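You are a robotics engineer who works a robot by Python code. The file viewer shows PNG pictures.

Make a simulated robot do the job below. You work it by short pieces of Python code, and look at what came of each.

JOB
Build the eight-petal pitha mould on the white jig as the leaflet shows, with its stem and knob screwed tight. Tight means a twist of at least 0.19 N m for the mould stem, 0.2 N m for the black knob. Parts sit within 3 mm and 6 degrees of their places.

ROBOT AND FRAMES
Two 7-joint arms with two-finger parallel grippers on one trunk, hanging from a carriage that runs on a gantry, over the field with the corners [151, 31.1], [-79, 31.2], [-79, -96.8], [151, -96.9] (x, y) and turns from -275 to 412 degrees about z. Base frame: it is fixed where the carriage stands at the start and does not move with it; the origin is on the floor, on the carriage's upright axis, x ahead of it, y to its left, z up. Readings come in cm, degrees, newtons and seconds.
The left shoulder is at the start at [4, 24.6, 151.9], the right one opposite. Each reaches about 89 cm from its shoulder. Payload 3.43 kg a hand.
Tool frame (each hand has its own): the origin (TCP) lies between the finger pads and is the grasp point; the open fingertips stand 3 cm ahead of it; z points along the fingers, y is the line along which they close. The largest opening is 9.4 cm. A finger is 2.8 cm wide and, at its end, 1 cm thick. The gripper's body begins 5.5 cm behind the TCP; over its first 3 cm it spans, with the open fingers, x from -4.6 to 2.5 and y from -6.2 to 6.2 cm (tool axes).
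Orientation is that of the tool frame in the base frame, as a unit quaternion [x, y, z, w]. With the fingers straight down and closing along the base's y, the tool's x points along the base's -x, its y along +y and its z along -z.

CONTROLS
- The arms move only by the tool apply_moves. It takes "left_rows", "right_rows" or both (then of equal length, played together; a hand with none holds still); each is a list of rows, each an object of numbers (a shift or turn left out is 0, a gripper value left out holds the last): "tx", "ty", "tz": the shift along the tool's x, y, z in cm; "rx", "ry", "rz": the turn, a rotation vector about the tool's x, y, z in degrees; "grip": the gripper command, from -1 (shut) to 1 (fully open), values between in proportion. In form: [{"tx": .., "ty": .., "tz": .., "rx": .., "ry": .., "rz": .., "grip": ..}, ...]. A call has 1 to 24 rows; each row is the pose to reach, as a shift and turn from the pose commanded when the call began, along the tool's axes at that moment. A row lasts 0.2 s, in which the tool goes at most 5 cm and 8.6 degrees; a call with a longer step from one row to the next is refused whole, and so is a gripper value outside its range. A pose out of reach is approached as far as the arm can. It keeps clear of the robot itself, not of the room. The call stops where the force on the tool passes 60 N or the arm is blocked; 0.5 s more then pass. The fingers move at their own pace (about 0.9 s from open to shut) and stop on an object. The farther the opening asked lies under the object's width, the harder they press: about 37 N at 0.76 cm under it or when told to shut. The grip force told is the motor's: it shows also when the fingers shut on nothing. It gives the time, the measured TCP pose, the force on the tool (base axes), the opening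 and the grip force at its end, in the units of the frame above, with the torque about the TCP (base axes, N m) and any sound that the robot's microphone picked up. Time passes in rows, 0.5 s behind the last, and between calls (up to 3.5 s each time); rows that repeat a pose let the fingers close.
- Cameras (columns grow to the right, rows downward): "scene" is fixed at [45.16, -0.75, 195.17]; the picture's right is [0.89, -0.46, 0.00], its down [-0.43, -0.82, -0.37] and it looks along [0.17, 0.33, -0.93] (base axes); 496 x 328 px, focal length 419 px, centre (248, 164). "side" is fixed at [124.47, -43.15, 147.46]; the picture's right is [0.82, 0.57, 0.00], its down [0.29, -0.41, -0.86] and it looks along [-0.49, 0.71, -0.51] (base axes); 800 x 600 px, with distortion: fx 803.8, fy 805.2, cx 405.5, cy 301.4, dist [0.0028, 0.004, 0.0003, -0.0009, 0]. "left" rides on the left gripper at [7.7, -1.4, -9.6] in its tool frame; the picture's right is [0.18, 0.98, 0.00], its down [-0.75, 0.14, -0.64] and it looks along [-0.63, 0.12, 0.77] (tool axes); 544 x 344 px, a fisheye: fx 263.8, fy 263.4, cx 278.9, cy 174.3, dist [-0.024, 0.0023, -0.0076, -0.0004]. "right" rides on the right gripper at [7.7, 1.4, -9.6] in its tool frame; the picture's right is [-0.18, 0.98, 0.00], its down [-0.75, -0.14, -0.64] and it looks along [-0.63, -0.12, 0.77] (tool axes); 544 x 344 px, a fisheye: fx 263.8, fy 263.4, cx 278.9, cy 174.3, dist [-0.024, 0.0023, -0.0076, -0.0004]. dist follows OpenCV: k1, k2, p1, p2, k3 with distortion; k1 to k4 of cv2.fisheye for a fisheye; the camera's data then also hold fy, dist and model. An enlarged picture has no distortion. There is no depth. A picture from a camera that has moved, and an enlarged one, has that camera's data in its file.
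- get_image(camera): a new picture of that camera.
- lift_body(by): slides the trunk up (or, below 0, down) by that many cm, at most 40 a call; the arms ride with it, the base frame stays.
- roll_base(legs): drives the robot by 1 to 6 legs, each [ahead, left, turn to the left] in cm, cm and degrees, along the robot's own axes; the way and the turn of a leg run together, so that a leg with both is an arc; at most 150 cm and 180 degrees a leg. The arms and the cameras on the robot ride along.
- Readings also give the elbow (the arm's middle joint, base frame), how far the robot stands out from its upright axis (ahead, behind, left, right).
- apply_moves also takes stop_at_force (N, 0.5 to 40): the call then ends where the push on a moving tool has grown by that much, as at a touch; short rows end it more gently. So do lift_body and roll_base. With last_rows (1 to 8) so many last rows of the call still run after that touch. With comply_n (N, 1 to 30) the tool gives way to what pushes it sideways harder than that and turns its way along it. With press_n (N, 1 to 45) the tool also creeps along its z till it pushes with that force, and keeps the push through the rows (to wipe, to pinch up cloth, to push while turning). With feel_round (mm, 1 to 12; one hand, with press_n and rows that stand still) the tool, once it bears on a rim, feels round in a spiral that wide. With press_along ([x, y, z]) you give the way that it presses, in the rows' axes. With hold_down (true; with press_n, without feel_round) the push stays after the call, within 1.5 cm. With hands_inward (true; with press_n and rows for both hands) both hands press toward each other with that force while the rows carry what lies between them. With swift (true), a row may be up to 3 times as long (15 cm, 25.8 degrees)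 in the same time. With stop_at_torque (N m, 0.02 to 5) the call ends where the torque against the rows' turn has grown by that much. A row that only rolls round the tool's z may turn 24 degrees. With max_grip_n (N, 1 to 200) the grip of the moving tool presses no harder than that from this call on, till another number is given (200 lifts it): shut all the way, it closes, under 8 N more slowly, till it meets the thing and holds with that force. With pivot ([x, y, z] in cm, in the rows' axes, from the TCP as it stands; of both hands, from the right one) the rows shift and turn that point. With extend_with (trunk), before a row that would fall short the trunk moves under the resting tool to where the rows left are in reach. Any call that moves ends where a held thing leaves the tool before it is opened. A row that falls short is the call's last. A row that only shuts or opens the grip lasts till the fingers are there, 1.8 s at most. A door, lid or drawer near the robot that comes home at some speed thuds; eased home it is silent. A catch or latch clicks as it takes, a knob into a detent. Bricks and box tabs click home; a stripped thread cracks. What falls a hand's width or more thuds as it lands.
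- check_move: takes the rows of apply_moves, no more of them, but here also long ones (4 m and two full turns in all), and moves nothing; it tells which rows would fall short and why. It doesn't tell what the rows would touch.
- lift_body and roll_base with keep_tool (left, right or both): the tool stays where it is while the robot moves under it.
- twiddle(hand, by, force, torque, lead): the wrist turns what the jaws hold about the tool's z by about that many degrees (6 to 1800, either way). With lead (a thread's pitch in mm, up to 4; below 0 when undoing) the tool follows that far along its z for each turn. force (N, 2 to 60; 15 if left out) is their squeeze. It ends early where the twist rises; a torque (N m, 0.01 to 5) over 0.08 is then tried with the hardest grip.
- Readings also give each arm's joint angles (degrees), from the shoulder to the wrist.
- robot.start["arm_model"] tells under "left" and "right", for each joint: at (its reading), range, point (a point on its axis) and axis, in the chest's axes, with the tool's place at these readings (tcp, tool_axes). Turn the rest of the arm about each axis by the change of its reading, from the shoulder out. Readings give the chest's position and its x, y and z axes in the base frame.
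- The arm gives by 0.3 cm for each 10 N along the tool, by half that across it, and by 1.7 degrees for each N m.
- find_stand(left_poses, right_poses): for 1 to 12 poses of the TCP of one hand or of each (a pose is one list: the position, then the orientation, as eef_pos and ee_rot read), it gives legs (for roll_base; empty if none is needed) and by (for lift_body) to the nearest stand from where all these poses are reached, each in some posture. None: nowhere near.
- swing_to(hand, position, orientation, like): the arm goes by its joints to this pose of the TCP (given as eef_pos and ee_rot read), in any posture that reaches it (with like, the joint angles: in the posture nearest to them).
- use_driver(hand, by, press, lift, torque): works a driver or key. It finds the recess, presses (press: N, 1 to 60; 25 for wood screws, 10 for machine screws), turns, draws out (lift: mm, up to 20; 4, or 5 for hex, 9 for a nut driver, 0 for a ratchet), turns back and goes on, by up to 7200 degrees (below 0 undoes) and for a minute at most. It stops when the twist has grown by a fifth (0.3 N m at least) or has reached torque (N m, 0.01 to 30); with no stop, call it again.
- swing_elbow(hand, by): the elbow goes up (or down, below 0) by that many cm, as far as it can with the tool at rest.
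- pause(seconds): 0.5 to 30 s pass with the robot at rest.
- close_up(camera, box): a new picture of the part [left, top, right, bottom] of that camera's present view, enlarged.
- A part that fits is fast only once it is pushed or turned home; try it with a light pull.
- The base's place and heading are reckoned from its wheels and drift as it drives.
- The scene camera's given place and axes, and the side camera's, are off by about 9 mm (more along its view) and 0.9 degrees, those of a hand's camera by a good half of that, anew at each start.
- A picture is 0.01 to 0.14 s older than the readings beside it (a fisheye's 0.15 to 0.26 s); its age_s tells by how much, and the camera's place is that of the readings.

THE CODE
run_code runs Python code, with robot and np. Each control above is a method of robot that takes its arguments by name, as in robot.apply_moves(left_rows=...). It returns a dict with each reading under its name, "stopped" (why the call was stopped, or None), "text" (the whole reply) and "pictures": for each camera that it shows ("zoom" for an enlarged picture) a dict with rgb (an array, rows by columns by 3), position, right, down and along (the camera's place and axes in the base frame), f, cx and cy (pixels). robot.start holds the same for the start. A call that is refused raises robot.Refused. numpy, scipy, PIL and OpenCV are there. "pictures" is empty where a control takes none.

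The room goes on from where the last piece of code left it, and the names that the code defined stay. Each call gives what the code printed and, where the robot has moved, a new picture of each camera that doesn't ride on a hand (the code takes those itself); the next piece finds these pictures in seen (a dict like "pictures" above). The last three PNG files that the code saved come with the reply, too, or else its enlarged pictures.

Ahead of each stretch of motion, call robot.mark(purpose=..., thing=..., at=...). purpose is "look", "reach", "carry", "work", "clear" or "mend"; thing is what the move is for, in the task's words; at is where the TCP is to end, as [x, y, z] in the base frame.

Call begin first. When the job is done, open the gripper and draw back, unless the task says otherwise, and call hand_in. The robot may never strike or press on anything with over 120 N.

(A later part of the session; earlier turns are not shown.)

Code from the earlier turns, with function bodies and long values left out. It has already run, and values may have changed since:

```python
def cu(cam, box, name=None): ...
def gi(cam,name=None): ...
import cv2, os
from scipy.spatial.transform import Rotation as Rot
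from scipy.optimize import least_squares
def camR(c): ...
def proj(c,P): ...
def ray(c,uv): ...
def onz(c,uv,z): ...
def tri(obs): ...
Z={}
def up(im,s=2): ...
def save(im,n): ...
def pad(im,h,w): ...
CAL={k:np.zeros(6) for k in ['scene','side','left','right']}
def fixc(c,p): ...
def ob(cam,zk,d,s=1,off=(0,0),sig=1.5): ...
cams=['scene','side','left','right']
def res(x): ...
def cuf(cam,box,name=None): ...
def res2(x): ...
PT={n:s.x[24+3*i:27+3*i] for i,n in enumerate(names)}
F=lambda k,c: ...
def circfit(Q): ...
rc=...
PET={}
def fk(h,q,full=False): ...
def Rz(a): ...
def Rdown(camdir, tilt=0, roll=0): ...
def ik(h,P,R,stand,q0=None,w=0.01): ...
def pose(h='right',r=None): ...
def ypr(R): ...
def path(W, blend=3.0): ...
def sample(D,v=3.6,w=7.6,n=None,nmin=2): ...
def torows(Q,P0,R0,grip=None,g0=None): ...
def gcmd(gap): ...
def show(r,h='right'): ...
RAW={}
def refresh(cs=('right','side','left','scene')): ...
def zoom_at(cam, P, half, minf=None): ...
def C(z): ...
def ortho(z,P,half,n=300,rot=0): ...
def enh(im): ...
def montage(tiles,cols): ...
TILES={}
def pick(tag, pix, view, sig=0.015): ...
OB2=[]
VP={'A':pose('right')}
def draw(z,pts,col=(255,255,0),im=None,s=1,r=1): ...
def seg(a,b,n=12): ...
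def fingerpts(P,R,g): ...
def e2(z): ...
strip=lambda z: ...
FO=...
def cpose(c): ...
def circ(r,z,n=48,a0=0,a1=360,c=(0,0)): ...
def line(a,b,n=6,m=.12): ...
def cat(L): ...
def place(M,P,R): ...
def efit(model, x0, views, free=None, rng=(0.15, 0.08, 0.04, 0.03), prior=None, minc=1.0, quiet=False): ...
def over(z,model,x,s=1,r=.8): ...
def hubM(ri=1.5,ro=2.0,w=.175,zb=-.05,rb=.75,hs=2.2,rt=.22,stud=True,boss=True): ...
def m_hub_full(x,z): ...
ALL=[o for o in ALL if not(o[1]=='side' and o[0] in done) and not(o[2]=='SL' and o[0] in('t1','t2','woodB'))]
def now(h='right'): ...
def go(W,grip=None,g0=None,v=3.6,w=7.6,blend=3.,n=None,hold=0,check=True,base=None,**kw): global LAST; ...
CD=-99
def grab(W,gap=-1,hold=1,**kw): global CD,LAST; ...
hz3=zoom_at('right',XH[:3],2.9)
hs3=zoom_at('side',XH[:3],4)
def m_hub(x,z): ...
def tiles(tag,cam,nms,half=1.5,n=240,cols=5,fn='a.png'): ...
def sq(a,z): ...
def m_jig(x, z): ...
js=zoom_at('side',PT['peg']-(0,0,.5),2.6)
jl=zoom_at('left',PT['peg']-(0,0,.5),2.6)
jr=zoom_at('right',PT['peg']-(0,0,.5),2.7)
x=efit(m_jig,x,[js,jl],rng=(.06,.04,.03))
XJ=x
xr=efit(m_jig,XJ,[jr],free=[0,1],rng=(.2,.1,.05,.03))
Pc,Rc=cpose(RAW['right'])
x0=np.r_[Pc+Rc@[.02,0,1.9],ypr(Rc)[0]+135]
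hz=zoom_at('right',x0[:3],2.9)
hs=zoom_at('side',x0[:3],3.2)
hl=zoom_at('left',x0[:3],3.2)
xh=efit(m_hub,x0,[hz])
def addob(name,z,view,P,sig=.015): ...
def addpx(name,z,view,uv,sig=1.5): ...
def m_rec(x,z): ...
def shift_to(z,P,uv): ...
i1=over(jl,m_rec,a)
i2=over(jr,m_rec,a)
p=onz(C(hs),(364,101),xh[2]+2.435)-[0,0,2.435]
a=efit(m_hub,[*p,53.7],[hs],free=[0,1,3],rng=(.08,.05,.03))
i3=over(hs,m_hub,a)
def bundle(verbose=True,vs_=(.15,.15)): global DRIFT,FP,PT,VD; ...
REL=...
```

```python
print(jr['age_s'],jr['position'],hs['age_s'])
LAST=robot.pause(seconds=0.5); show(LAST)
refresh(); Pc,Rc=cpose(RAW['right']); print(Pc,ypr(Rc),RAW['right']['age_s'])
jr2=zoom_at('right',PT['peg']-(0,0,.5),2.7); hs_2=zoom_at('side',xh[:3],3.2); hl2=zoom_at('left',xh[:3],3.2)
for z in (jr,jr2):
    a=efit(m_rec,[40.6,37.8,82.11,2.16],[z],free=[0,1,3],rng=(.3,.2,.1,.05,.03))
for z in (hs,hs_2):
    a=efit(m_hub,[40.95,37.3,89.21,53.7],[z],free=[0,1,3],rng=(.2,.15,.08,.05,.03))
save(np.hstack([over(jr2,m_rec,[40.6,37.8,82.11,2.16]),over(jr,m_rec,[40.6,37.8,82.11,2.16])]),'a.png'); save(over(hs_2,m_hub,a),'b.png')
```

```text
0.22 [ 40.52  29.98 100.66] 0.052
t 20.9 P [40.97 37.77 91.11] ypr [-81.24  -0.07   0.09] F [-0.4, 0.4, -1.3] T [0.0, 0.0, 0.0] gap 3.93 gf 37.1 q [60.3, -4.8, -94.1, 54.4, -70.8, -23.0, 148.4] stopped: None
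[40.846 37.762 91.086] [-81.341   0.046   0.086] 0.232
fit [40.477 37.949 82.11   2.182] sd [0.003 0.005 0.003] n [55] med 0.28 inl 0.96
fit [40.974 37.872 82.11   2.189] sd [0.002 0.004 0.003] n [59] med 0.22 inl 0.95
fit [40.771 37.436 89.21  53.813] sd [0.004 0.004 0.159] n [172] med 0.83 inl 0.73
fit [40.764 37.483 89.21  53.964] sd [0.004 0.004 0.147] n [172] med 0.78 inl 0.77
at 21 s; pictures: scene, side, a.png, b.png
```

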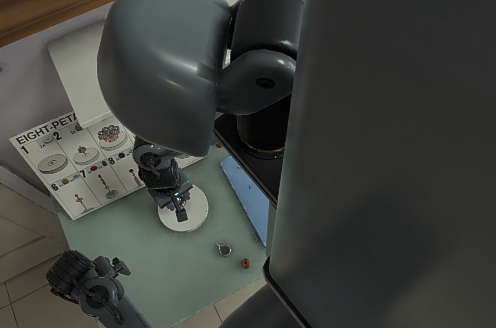

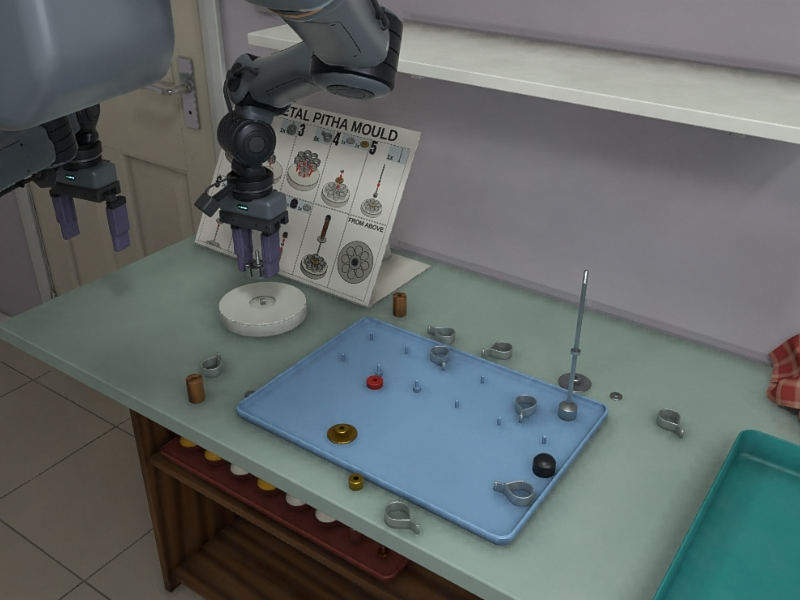

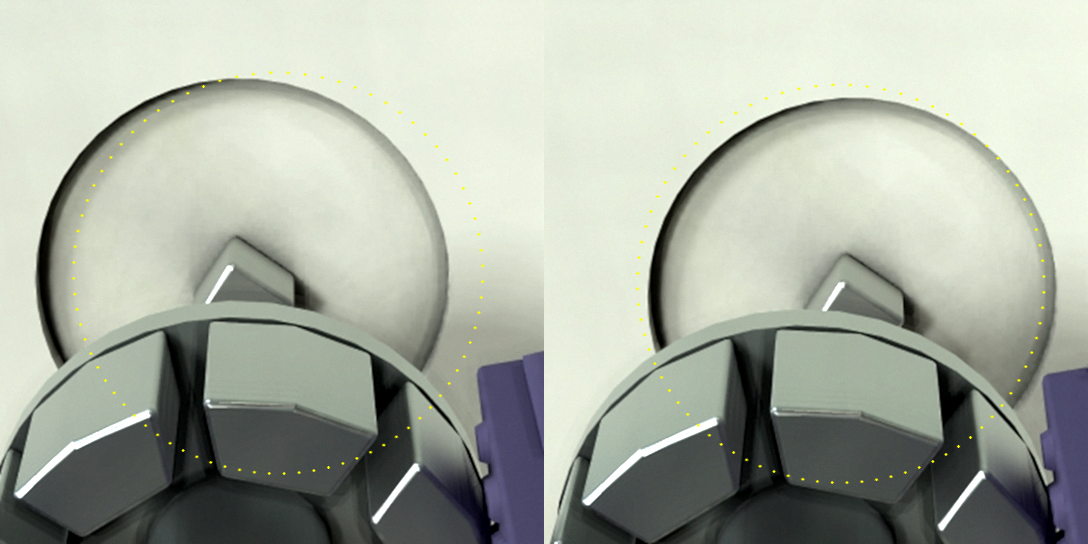

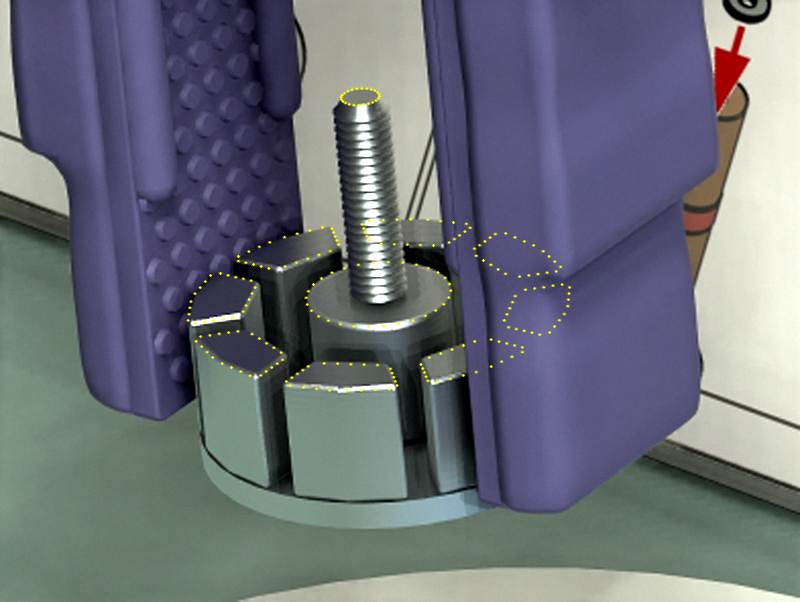

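```python
OB2=[o for o in OB2 if o[2]!='D' and o[0] not in('hubD','studD')]
REL=REL[:1]
VP['E']=cpose(RAW['right']); VP['G']=cpose(hz3); VD.pop('D',None)
a=efit(m_rec,[40.97,37.87,82.11,2.18],[jr2],free=[0,1,3],rng=(.1,.05,.03)); addob('jig',jr2,'E',a[:3])
def addhub(nm,z,view,a,full=True):
    for k,d in [('',(0,0,0)),('s',(0,0,2.435))]+([('a',(2,0,0)),('b',(-2,0,0)),('c',(0,2,0)),('d',(0,-2,0))] if full else []):
        addob(nm+k,z,view,a[:3]+d,sig=.015 if z['cam']=='right' else .025)
        if k and not any(r[0]==nm+k for r in REL): REL.append((nm+k,nm,np.array(d,float),np.array([.01,.01,.01])))
Pc,Rc=VP['E']; x0=np.r_[Pc+Rc@[.02,0,1.9],ypr(Rc)[0]+135]; hz=zoom_at('right',x0[:3],2.9)
a=efit(m_hub,x0,[hz]); addhub('hubE',hz,'E',a)
a=efit(m_hub,[40.764,37.483,89.21,53.9],[hs_2],free=[0,1,3],rng=(.05,.03)); addhub('hubE',hs_2,None,a,False)
a=efit(m_hub,[86.47,26.85,81.95,35.6],[hz3]); addhub('hubG',hz3,'G',a)
a=efit(m_hub,[86.4,26.9,81.85,35.6],[hs3],free=[0,1,3]); addhub('hubG',hs3,None,a,False)
addpx('hubEs',hl,'BL',(951-800,317),3)
tiles('E','right',['woodB','t1','t2','t3','red'],half=1.2)
save(np.hstack([enh(hl2['rgb']),enh(hl['rgb'])]),'b.png'); print(hl2['cx'],hl2['cy'],hl['cx'],hl['cy'])
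```

```text
fit [40.974 37.872 82.11   2.189] sd [0.002 0.004 0.003] n [59] med 0.21 inl 0.95
fit [40.856 37.714 89.259 53.596] sd [0.002 0.01  0.014 0.075] n [207] med 0.59 inl 0.86
fit [40.763 37.484 89.21  54.026] sd [0.004 0.003 0.144] n [168] med 0.74 inl 0.78
fit [86.48  26.809 82.06  35.514] sd [0.004 0.007 0.011 0.086] n [206] med 0.5 inl 0.83
fit [86.403 26.875 81.85  35.74 ] sd [0.003 0.004 0.14 ] n [167] med 0.53 inl 0.87
1539.6 349.3 1549.1 344.2
at 21 s; pictures: a.png, b.png
```

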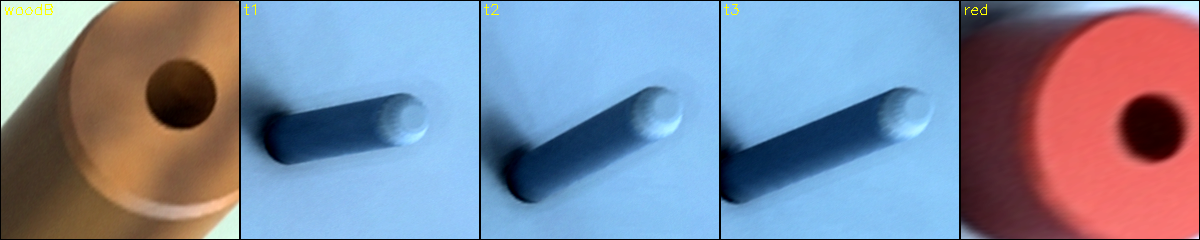

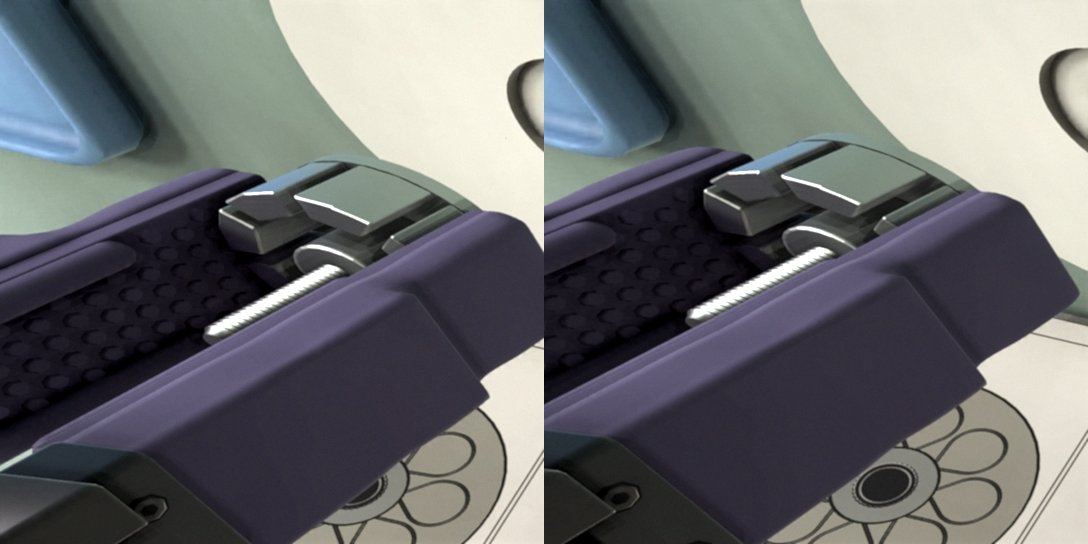

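```python
OB2=[o for o in OB2 if not(o[0]=='hubEs' and o[1]=='left')]
pick('E',[(181,94),(414,113),(667,106),(918,104),(1152,126)],'E',sig=.025)
LEFTFIX={k:jl[k] for k in('position','right','down','along')}; print(LEFTFIX,hl2['position'],hl2['along'])
hl2.update(LEFTFIX); addpx('hubEs',hl2,'BL',(210,338),2.5)
bundle(True,(.12,.12))
```

```text
{'position': array([ 20.11,  18.  , 103.91]), 'right': array([-0.932, -0.363,  0.   ]), 'down': array([-0.278,  0.714,  0.642]), 'along': array([-0.233,  0.599, -0.766])} [ 20.13  18.   103.91] [-0.233  0.599 -0.766]
scene [-0.095  0.715 -0.921  0.131 -1.286  1.178] +- [0.469 0.374 0.275 0.176 0.216 0.106]
side [ 0.09  -0.053 -0.213  0.625  0.415 -0.335] +- [0.195 0.132 0.244 0.063 0.104 0.065]
left [-0.129  0.507 -0.688  0.219  0.214  0.279] +- [0.153 0.16  0.173 0.202 0.157 0.132]
right [ 0.35   0.245  0.533  0.18  -0.364 -0.245] +- [0.025 0.034 0.062 0.095 0.093 0.082]
drift [0.11  0.13  0.106] finger [1.388 0.095 3.004] rms 0.5022181798340963
worst [('jig', 'left', 'BL', 3.4), ('peg', 'left', 'BL', 2.5), ('t1', 'right', 'E', 2.5), ('peg', 'side', None, 1.5), ('t1', 'right', 'S', 1.5), ('t3', 'side', None, 1.5)] fing [ 0.5 -0.2 -0.7  0.2 -0.5  0.8 -3.6  1.  -0.  -0.4 -0.2 -0.2]
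  A [-0.008  0.061 -0.031 -0.079 -0.095 -0.001]
  AL [ 0.101 -0.022 -0.01  -0.011 -0.021  0.057]
  B [-0.02  -0.039  0.009 -0.019  0.037  0.008]
  BL [ 0.004  0.139  0.081 -0.009  0.031 -0.112]
  C [-0.003 -0.009  0.072 -0.058 -0.041 -0.031]
  E [-0.054 -0.073 -0.159  0.021  0.093  0.125]
  G [-0.007 -0.027 -0.028  0.001 -0.006  0.001]
  S [ 0.078 -0.111  0.032 -0.004 -0.054 -0.068]
  SL [-0.079  0.109  0.009  0.014  0.015  0.041]
b1 [44.6   24.201 81.043]
b2 [66.212 48.84  81.045]
b3 [76.654 47.848 81.045]
b4 [74.177 40.588 81.67 ]
b5 [89.158 36.182 81.669]
b6 [107.61   46.326  81.046]
b7 [92.699 22.889 81.671]
b8 [88.56  12.285 81.047]
bush [78.245 14.336 81.017]
cap [71.217 20.462 81.403]
guard [90.998 49.669 80.686]
hubE [40.801 37.648 89.083]
hubEa [42.798 37.649 89.083]
hubEb [38.803 37.648 89.083]
hubEc [40.8   39.647 89.082]
hubEd [40.803 35.651 89.084]
hubEs [40.803 37.645 91.517]
hubG [86.488 26.814 81.974]
hubGa [88.488 26.814 81.974]
hubGb [84.488 26.814 81.974]
hubGc [86.488 28.814 81.974]
hubGd [86.488 24.814 81.974]
hubGs [86.489 26.814 84.409]
jig [40.9   37.746 82.137]
peg [40.891 37.759 82.648]
red [68.103 31.832 81.168]
stem [ 93.596  41.2   102.491]
stud [86.45  26.908 84.333]
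t1 [60.536 34.194 81.486]
t2 [60.496 41.252 81.51 ]
t3 [67.122 41.262 81.504]
t4 [67.122 34.225 82.135]
t5 [73.758 34.224 82.163]
t6 [80.312 41.274 81.499]
t7 [80.377 34.209 81.498]
t8 [86.982 34.205 81.497]
t9 [93.594 34.189 81.496]
washA [54.714 20.46  79.889]
washB [97.171 49.996 79.888]
woodA [49.222 15.482 83.167]
woodB [58.914 51.112 83.166]
at 21 s; pictures: none, as the robot has not moved
```

```python
_zoom0=zoom_at
def zoom_at(cam,P,half):
    if cam=='left' and LEFTFIX: RAW['left'].update(LEFTFIX)
    z=_zoom0(cam,P,half)
    if cam=='left' and LEFTFIX: z.update(LEFTFIX); z['vd']='BL'
    return z
def C(z):
    c=fixc(z,CAL[z['cam']])
    if z.get('vd'):
        d=VD[z['vd']]; ctr=VP[z['vd']][0]; Rd=Rot.from_rotvec(np.radians(d[3:])).as_matrix()
        c['position']=ctr+d[:3]+Rd@(c['position']-ctr)
        for k in('right','down','along'): c[k]=Rd@c[k]
    return c
def rel(D,grip=None,g0=None,v=3.,w=7.,n=None,hold=2,blend=1.,check=True,tail=None,**kw):
    # D: waypoints [dx,dy,dz,dyaw(,dtilt,droll)] from the present commanded pose, base axes
    global LAST,CD
    P,R=now(); y=ypr(R); y[0]+=360*round((CD-y[0])/360); R=Rdown(*y)
    W=[np.r_[P,y]]+[np.r_[P,y]+np.r_[d,[0]*(6-len(d))] for d in D]
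    Q=sample(path(W,blend),v,w,n); rows=torows(Q,P,R,grip,g0); rows+=[rows[-1]]*hold
    if tail is not None: rows+=[dict(rows[-1],grip=float(tail))]
    if check:
        t=robot.check_move(right_rows=rows)['text']
        if 'short' in t: print('CHECK:',t); return None
    LAST=robot.apply_moves(right_rows=rows,**kw); CD=W[-1][3]; show(LAST)
    ex=[l for l in LAST['text'].split('\n') if not l.startswith(('clock','left_','right_','trunk','robot x','stands','chest'))]
    if ex: print(ex)
    return LAST
rel([[.1,.105,-4.3,.3]])
refresh(); Pc,Rc=cpose(RAW['right']); x0=np.r_[Pc+Rc@[.02,0,1.85],ypr(Rc)[0]+135]
hz=zoom_at('right',x0[:3],2.9); a=efit(m_hub,x0,[hz]); print('in tool',Rc.T@(a[:3]-Pc),Pc)
hs=zoom_at('side',x0[:3]-(0,0,1),3.6); hl=zoom_at('left',x0[:3]-(0,0,1),3.6); jz=zoom_at('right',PT['jig'],7.3)
b=efit(m_hub,[40.9,37.75,84.78,54],[hs,hl],rng=(.1,.08,.05,.03))
c=efit(m_rec,[*PT['jig'],2.155],[hs],free=[0,1],rng=(.08,.05,.03))
save(np.hstack([pad(over(hs,m_hub,b),602,800),pad(over(hl,m_hub,b),602,544)]),'a.png')
d=efit(m_rec,[*PT['jig'],6.95],[jz],free=[0,1,3],rng=(.2,.1,.05)); save(over(jz,m_rec,d,2),'b.png')
```

```text
t 22.3 P [40.65 37.86 86.78] ypr [-80.76   0.09   0.07] F [0.3, -0.1, -0.7] T [0.03, -0.02, 0.0] gap 3.93 gf 36.8 q [57.6, -8.6, -98.4, 44.4, -64.3, -19.9, 142.3] stopped: None
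["right joints allow a turn about the tool's z of: [110.0, -350.0]"]
fit [40.949 37.772 84.945 54.233] sd [0.002 0.009 0.013 0.074] n [208] med 0.57 inl 0.87
in tool [0.041 0.001 1.831] [40.938 37.814 86.775]
fit [40.824 37.749 84.854 52.566] sd [0.004 0.005 0.003 0.183] n [158, 89] med 0.7 inl 0.81
fit [40.888 37.782 82.137  2.155] sd [0.004 0.004] n [51] med 0.2 inl 0.98
fit [41.144 37.723 82.137  7.097] sd [0.006 0.008 0.006] n [68] med 0.21 inl 0.99
at 22 s; pictures: scene, side, a.png, b.png
```

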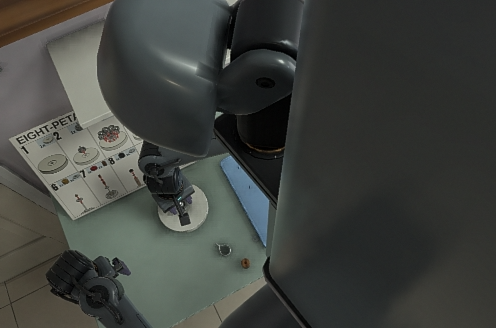

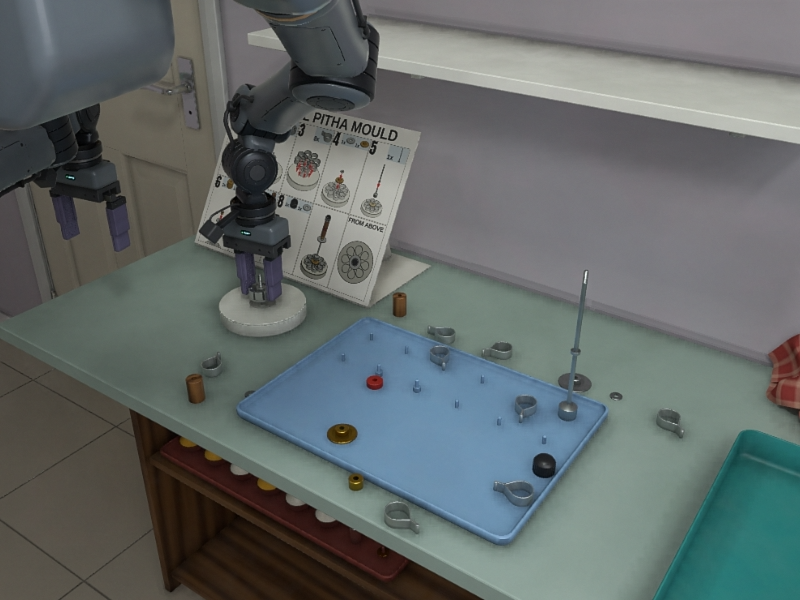

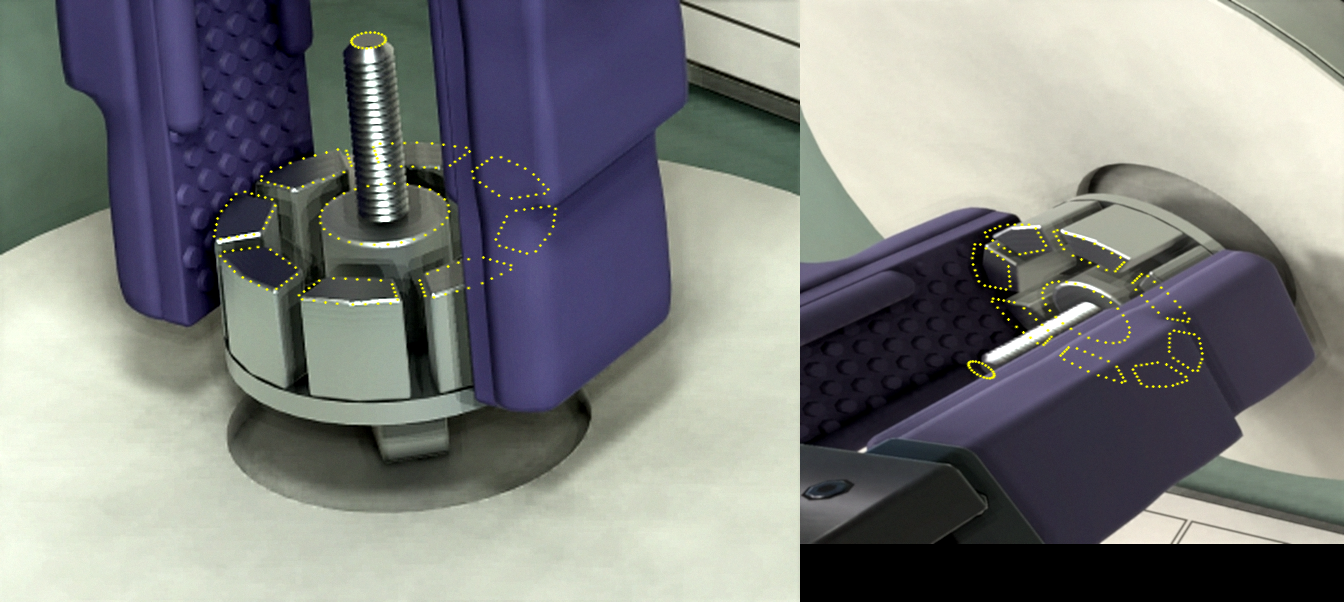

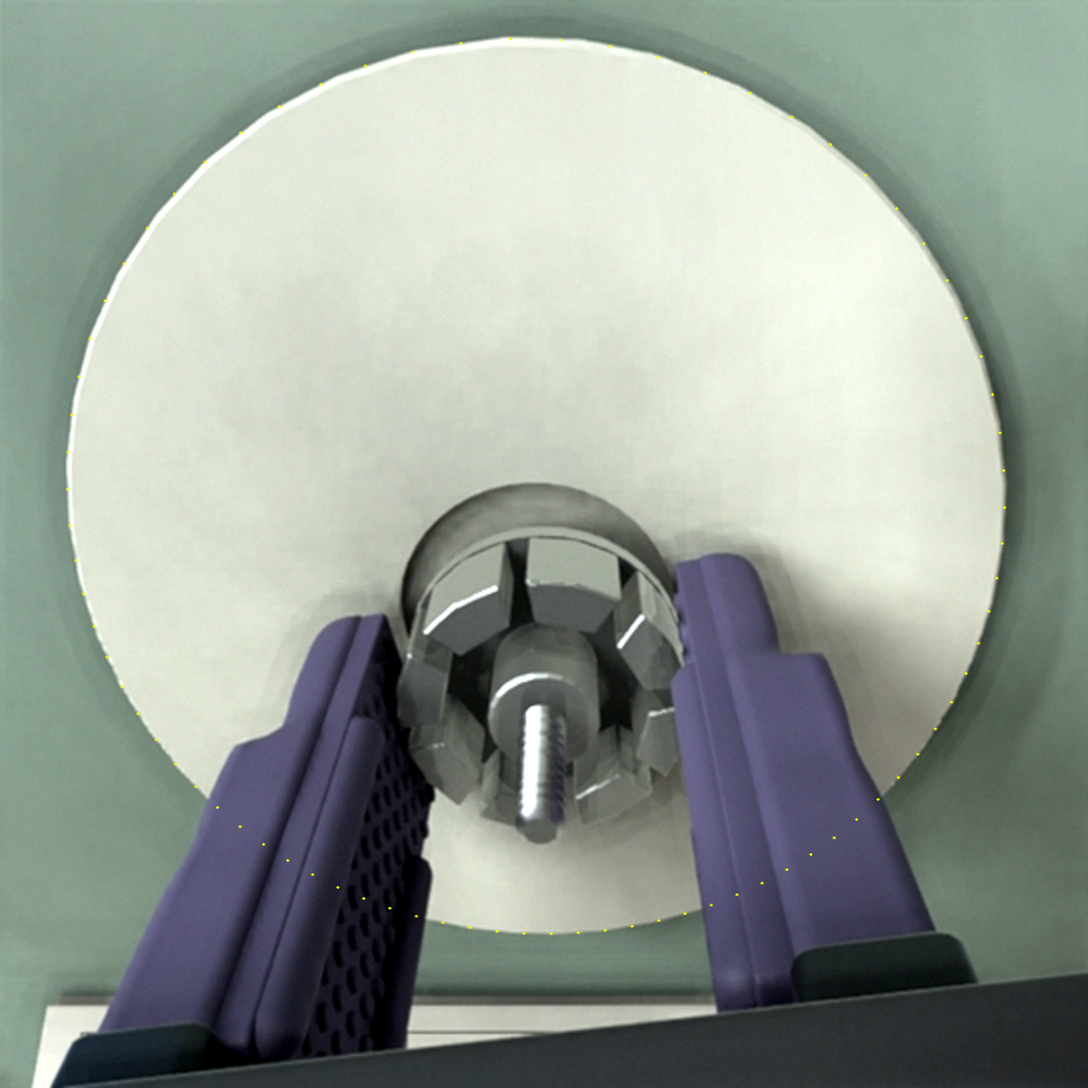

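```python
jr3=zoom_at('right',PT['jig']+(0,0,1),3.3)
def m_rec2(x,z): return place(circ(x[3],0,50,-81-95,-81+95),x[:3],np.eye(3))
e=efit(m_rec2,[41.14,37.7,82.2,2.155],[jr3],free=[0,1,2],rng=(.15,.08,.05,.03))
e2_=efit(m_rec,[41.14,37.7,82.2,7.0],[jz],free=[0,1,2],rng=(.2,.1,.05))
jsB=zoom_at('side',PT['jig'],7.5)
def m_far(x,z): return place(circ(x[3],0,50,136-85,136+85),x[:3],np.eye(3))
f_=efit(m_far,[*PT['jig'],6.95],[jsB],free=[3],rng=(.15,.08,.05))
b=efit(m_hub,[40.824,37.749,84.854,54],[hs],free=[0,1,3],rng=(.08,.05,.03))
# hand camera: hub - jig, and what the side camera sees for it
for J in (e,e2_):
    d_=a[:3]-J[:3]; print('hub-jig',d_,'side px off',proj(C(hs),c[:3]+d_)-proj(C(hs),b[:3]),'px/cm',hs['f']/128)
save(np.hstack([over(jr3,m_rec2,e),over(jsB,m_far,f_)[:544]]),'a.png')
```

```text
fit [41.124 37.672 82.295  2.155] sd [0.004 0.013 0.039] n [45] med 0.14 inl 1.0
fit [41.135 37.624 82.331  7.   ] sd [0.006 0.005 0.011] n [67] med 0.22 inl 0.99
fit [40.9   37.746 82.137  6.984] sd [0.008] n [39] med 0.43 inl 1.0
fit [40.814 37.751 84.854 54.103] sd [0.005 0.004 0.166] n [159] med 0.84 inl 0.75
hub-jig [-0.175  0.1    2.649] side px off [[ 1.858 -1.72 ]] px/cm 85.978125
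hub-jig [-0.186  0.148  2.613] side px off [[ 4.24  -0.885]] px/cm 85.978125
at 22 s; pictures: a.png
```

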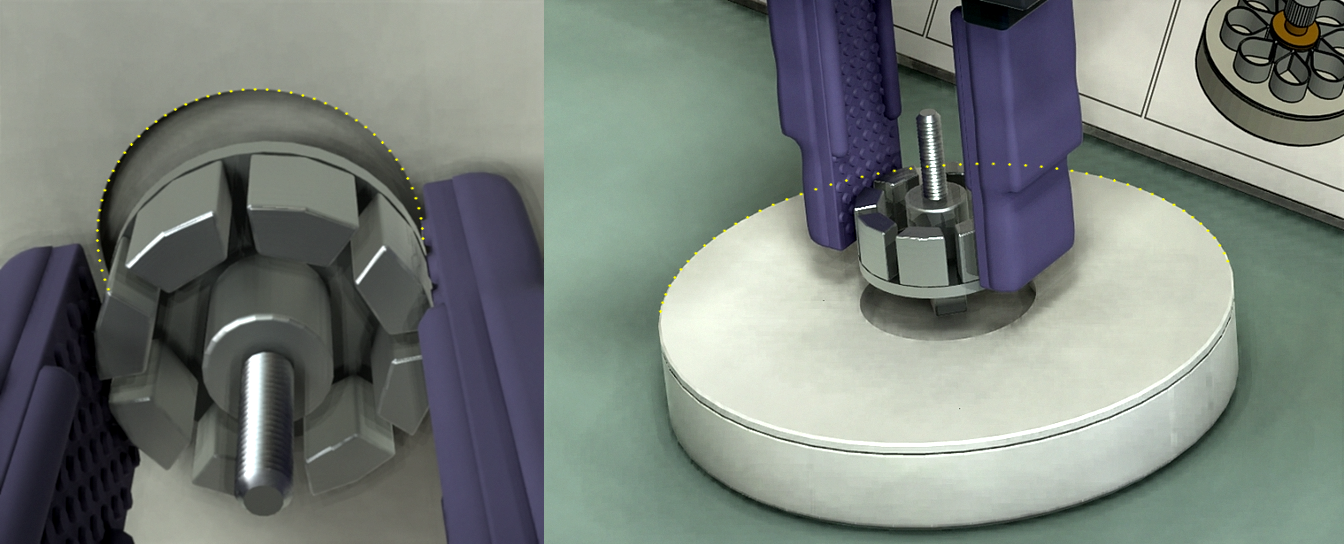

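```python
def hubjig():
    refresh(('right','side')); Pc,Rc=cpose(RAW['right']); x0=np.r_[Pc+Rc@[.04,0,1.84],ypr(Rc)[0]+135]
    hz=zoom_at('right',x0[:3],2.9); a=efit(m_hub,x0,[hz],quiet=True)
    jz=zoom_at('right',PT['jig'],7.3); J=efit(m_rec,[*(PT['jig']+(.15,-.1,.18)),6.99],[jz],free=[0,1,2],rng=(.3,.2,.1,.05),quiet=True)
    hs=zoom_at('side',x0[:3]-(0,0,1),3.6); d=a[:3]-J[:3]
    b=efit(m_hub,[*(c[:3]+d),a[3]],[hs],free=[0,1,3],rng=(.1,.08,.05,.03),quiet=True)
    print('in tool',Rc.T@(a[:3]-Pc),'hub-jig',d,'yaw',a[3],'side says',b[:3]-c[:3],b[3],'jig',J[:3],'Pc',Pc)
    save(over(hs,m_hub,b),'a.png'); return d
rel([[.18,-.11,-.35,0]]); d=hubjig()
```

```text
t 23.2 P [41.02 37.69 86.45] ypr [-80.76   0.09   0.07] F [0.2, 0.0, -1.4] T [-0.02, -0.01, 0.0] gap 3.93 gf 36.8 q [57.2, -8.5, -98.5, 44.2, -63.9, -20.0, 142.0] stopped: None
["right joints allow a turn about the tool's z of: [110.0, -350.0]"]
in tool [0.041 0.    1.831] hub-jig [-0.016  0.032  2.277] yaw 54.125500937850845 side says [ 0.005 -0.04   2.277] 52.774412519618345 jig [41.083 37.594 82.203] Pc [41.057 37.669 86.311]
at 23 s; pictures: scene, side, a.png
```

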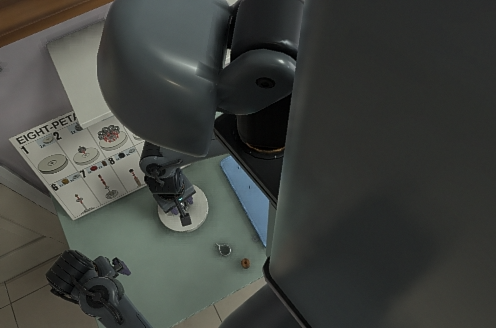

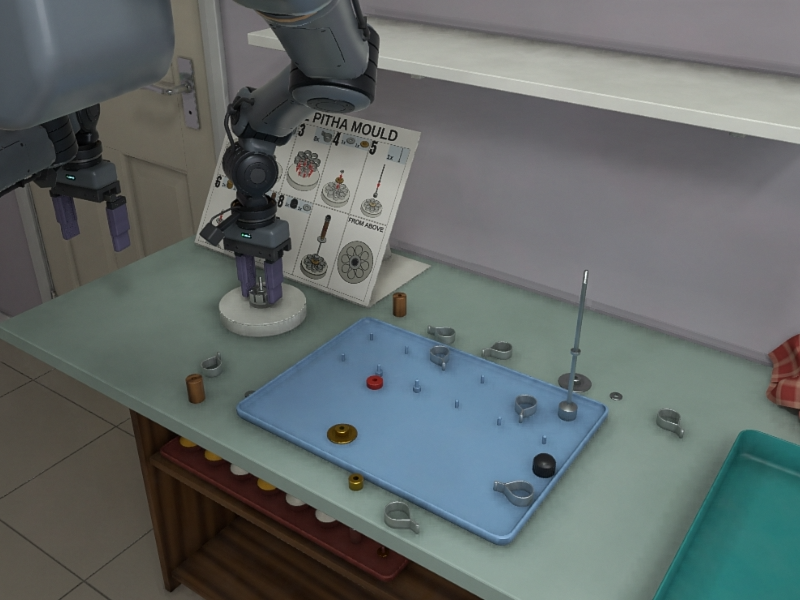

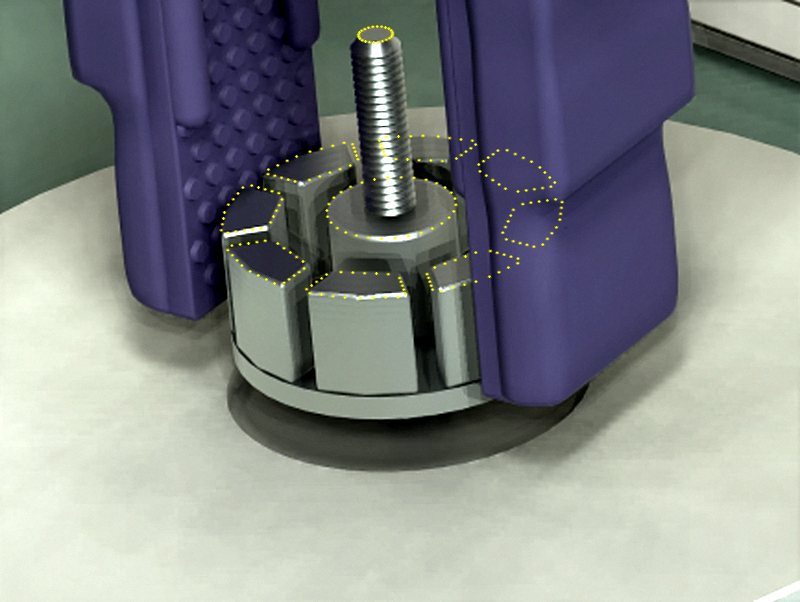

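```python
rel([[0.01,-0.01,-1.15,0]],n=10,hold=1,stop_at_force=4); d=hubjig()
```

```text
t 25.9 P [41.11 37.74 85.54] ypr [-80.76   0.09   0.07] F [-0.4, -0.4, 0.5] T [0.0, 0.05, -0.02] gap 3.93 gf 36.3 q [56.4, -9.5, -99.0, 41.6, -62.6, -19.5, 140.4] stopped: stopped in row 11 (right hand): the force on the tool changed by as much as was asked; the commanded pose now lies on the row's line, as far along as the tool got
["right joints allow a turn about the tool's z of: [110.0, -350.0]", "stopped in row 11 (right hand): the force on the tool changed by as much as was asked; the commanded pose now lies on the row's line, as far along as the tool got"]
in tool [0.045 0.001 1.826] hub-jig [-0.004  0.013  1.312] yaw 54.15351850237636 side says [-0.033 -0.015  1.312] 53.95469970713639 jig [41.097 37.672 82.382] Pc [41.084 37.729 85.519]
at 26 s; pictures: scene, side, a.png
```

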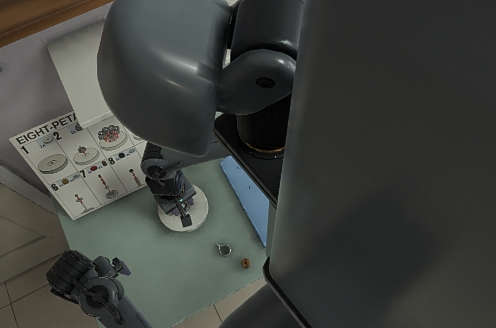

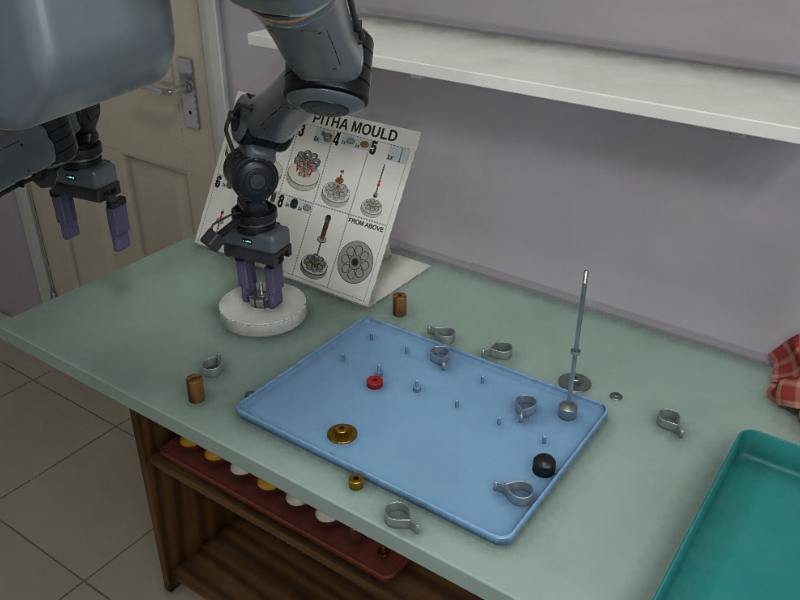

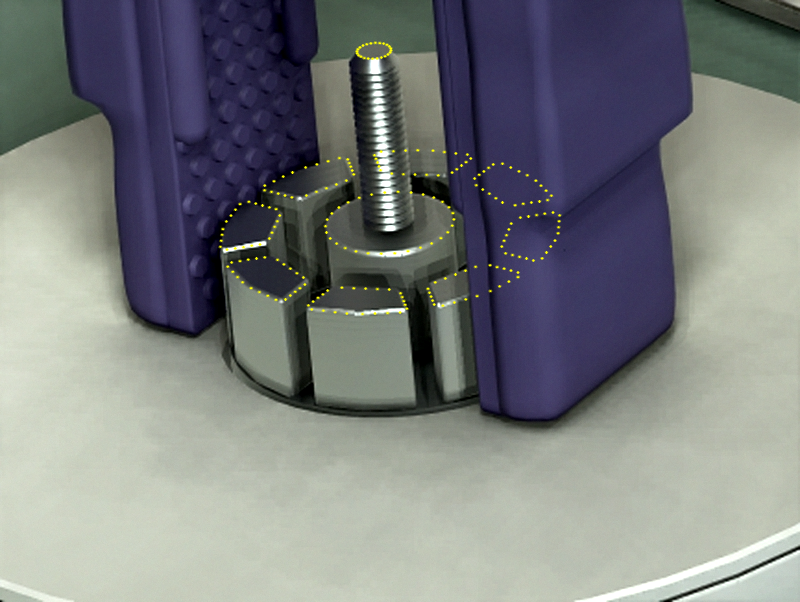

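```python
for k in('c1','c2','c3','c4'): Z[k]['cam']='scene'
for i,(k,uv) in rc.items():
    b=PT['b%d'%i]; c_=onz(C(Z[k]),(uv[0]/2,uv[1]/2),b[2]); d=b-c_
    PET[i]=(c_,float(np.degrees(np.arctan2(d[1],d[0])))); print(i,c_,round(PET[i][1],1))
for k in('s1','s2','s3','s4','p7','p8'): Z[k]['cam']='side'
PT['knob']=tri([(C(Z['c3']),(669/2,543/2)),(C(Z['s4']),(695,264))])[0]; print(PT['knob'])
# plan view of the table from the start enlargements
n=1300; x0_,x1_,y0_,y1_=42,110,8,55; sc_=n/(x1_-x0_); m=int((y1_-y0_)*sc_)
X,Y=np.meshgrid(x0_+np.arange(n)/sc_,y1_-np.arange(m)/sc_); G=np.stack([X.ravel(),Y.ravel(),81.1+0*X.ravel()],1); MAP=np.zeros((m,n,3),np.uint8)
for k in('c1','c2','c3','c4'):
    uv=proj(C(Z[k]),G).astype(np.float32); t=cv2.remap(Z[k]['rgb'],uv[:,0].reshape(m,n),uv[:,1].reshape(m,n),cv2.INTER_CUBIC)
    ok=((uv[:,0]>2)&(uv[:,0]<493)&(uv[:,1]>2)&(uv[:,1]<325)).reshape(m,n); MAP[ok]=t[ok]
def foot(im,P,cd,gap,dx=0,col=(255,0,0)):
    R=Rdown(cd)
    for sg in(1,-1):
        q=np.array([(1.4+dx,sg*gap/2,0),(1.4+dx,sg*(gap/2+1),0),(-1.4+dx,sg*(gap/2+1),0),(-1.4+dx,sg*gap/2,0)])@R.T+P
        cv2.polylines(im,[np.round(np.stack([(q[:,0]-x0_)*sc_,(y1_-q[:,1])*sc_],1)).astype(np.int32)],True,col,1,cv2.LINE_AA)
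im=MAP.copy()
for i,(c_,t) in PET.items(): foot(im,c_,t-(12 if i==5 else 0),4.2)
foot(im,PT['washA'],0,3,-.6); foot(im,PT['bush'],-90,3); foot(im,PT['red'],-110,3.6); foot(im,PT['knob'],0,3.8); foot(im,PT['guard'],-90,2.6)
save(im,'a.png')
zz=zoom_at('side',PT['washA'],3); save(zz['rgb'],'b.png')
print('rim top',tri([(C(Z['c2']),(192/2,(912-656)/2)),(C(Z['s2']),(150,155))]))
```

```text
1 [46.026 21.419 81.043] 117.1
2 [69.405 48.886 81.045] -179.2
3 [78.753 50.249 81.045] -131.2
4 [72.063 42.92  81.67 ] -47.8
5 [88.361 39.219 81.669] -75.3
6 [105.035  48.221  81.046] -36.4
7 [95.792 23.451 81.671] -169.7
8 [85.462 12.74  81.047] -8.4
[95.838 29.453 82.32 ]
rim top (array([56.651, 45.3  , 80.783]), [0.012, 0.012])
at 26 s; pictures: a.png, b.png
```

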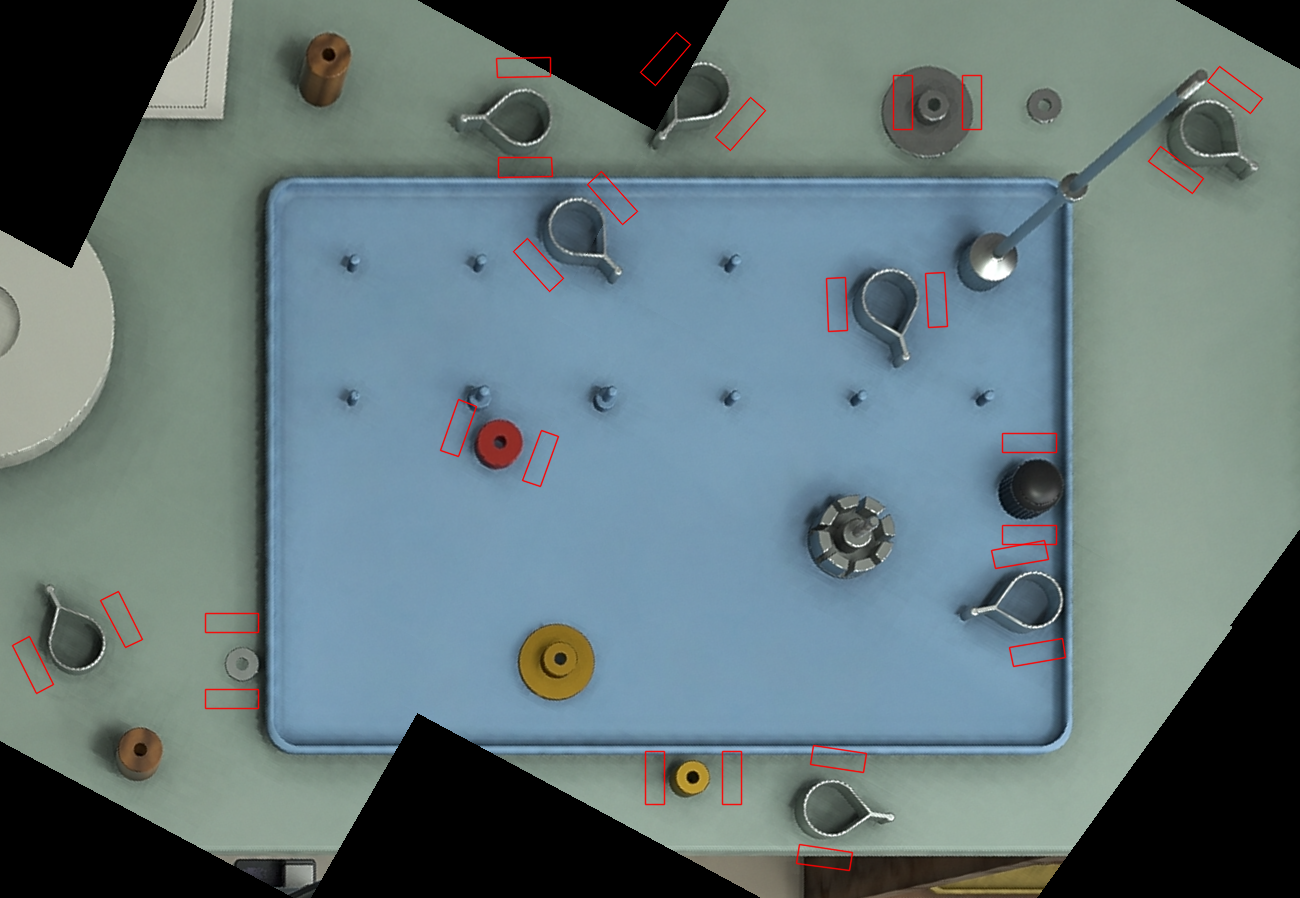

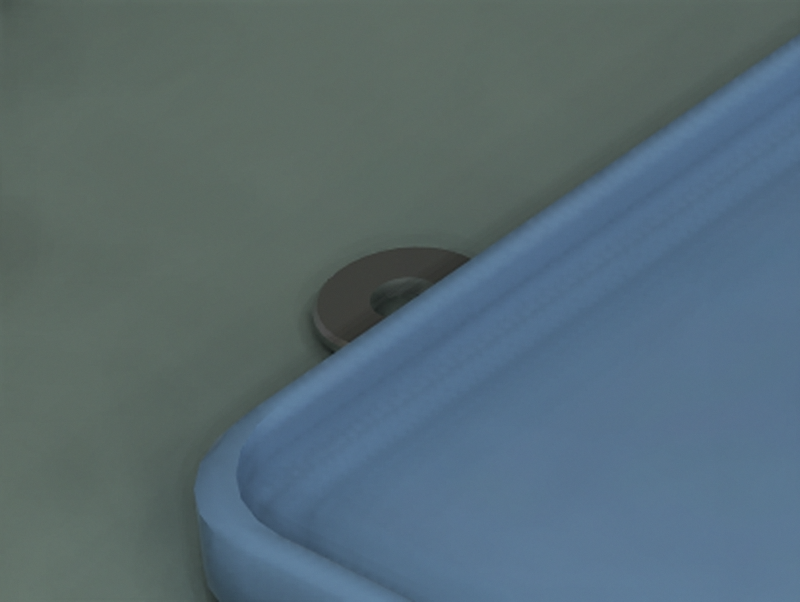

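```python
def tcp_for(tip,cd,tilt=0): return np.array(tip,float)-3*Rdown(cd,tilt)[:,2]
robot.mark(purpose='clear',thing='hub',at=[41.1,37.7,90])
P,R=now()
LAST=robot.apply_moves(right_rows=[{'grip':gcmd(4.9)}]); show(LAST)
c5=PET[5][0]; tip=np.r_[c5[:2],c5[2]+2.4]; T=tcp_for(tip,-87,-18); print(T)
robot.mark(purpose='reach',thing='petal',at=list(tcp_for(np.r_[c5[:2],81.0],-87,-18)))
go([[P[0],P[1],92,-81],[T[0]-3,T[1],91,-87,-18],[*T,-87,-18]],grip=gcmd(4.2),g0=4,hold=2)
print(LAST['right_elbow'])
refresh()
pz=zoom_at('right',c5+Rz(PET[5][1])@[.9,0,0],3.0); ps=zoom_at('side',c5+Rz(PET[5][1])@[.9,0,0],3.0)
save(enh(ortho(pz,c5+Rz(PET[5][1])@[.9,0,0],3,1000,PET[5][1])),'a.png')
hs=zoom_at('side',PT['jig']+(0,0,1.5),3.2); hl=zoom_at('left',PT['jig']+(0,0,1.5),3.2)
a1=efit(m_hub,[40.87,37.77,83.45,54],[hs],free=[0,1,3]); a2=efit(m_hub,[40.87,37.77,83.45,54],[hl],free=[0,1,3],rng=(.2,.15,.08,.05,.03))
save(np.hstack([pad(over(hs,m_hub,a1),602,800),pad(over(hl,m_hub,a2),602,544)]),'b.png')
```

```text
t 26.7 P [41.11 37.74 85.54] ypr [-80.76   0.09   0.07] F [-0.2, -0.6, -0.4] T [-0.01, 0.03, -0.01] gap 4.89 gf 0.1 q [56.4, -9.5, -99.0, 41.5, -62.6, -19.5, 140.4] stopped: None
[88.41  38.293 86.923]
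t 30.8 P [88.2  38.07 86.77] ypr [-87.06 -18.15   0.06] F [0.7, -0.9, 0.7] T [0.0, 0.0, 0.01] gap 4.21 gf 0.1 q [50.2, 69.0, -105.4, 100.0, -20.8, -29.4, 112.8] stopped: None
[106.06, 19.71, 133.57]
fit [40.872 37.75  83.45  54.143] sd [0.003 0.003 0.112] n [218] med 0.7 inl 0.78
fit [40.883 37.631 83.45  53.976] sd [0.003 0.003 0.122] n [206] med 0.47 inl 0.97
at 31 s; pictures: scene, side, a.png, b.png
```

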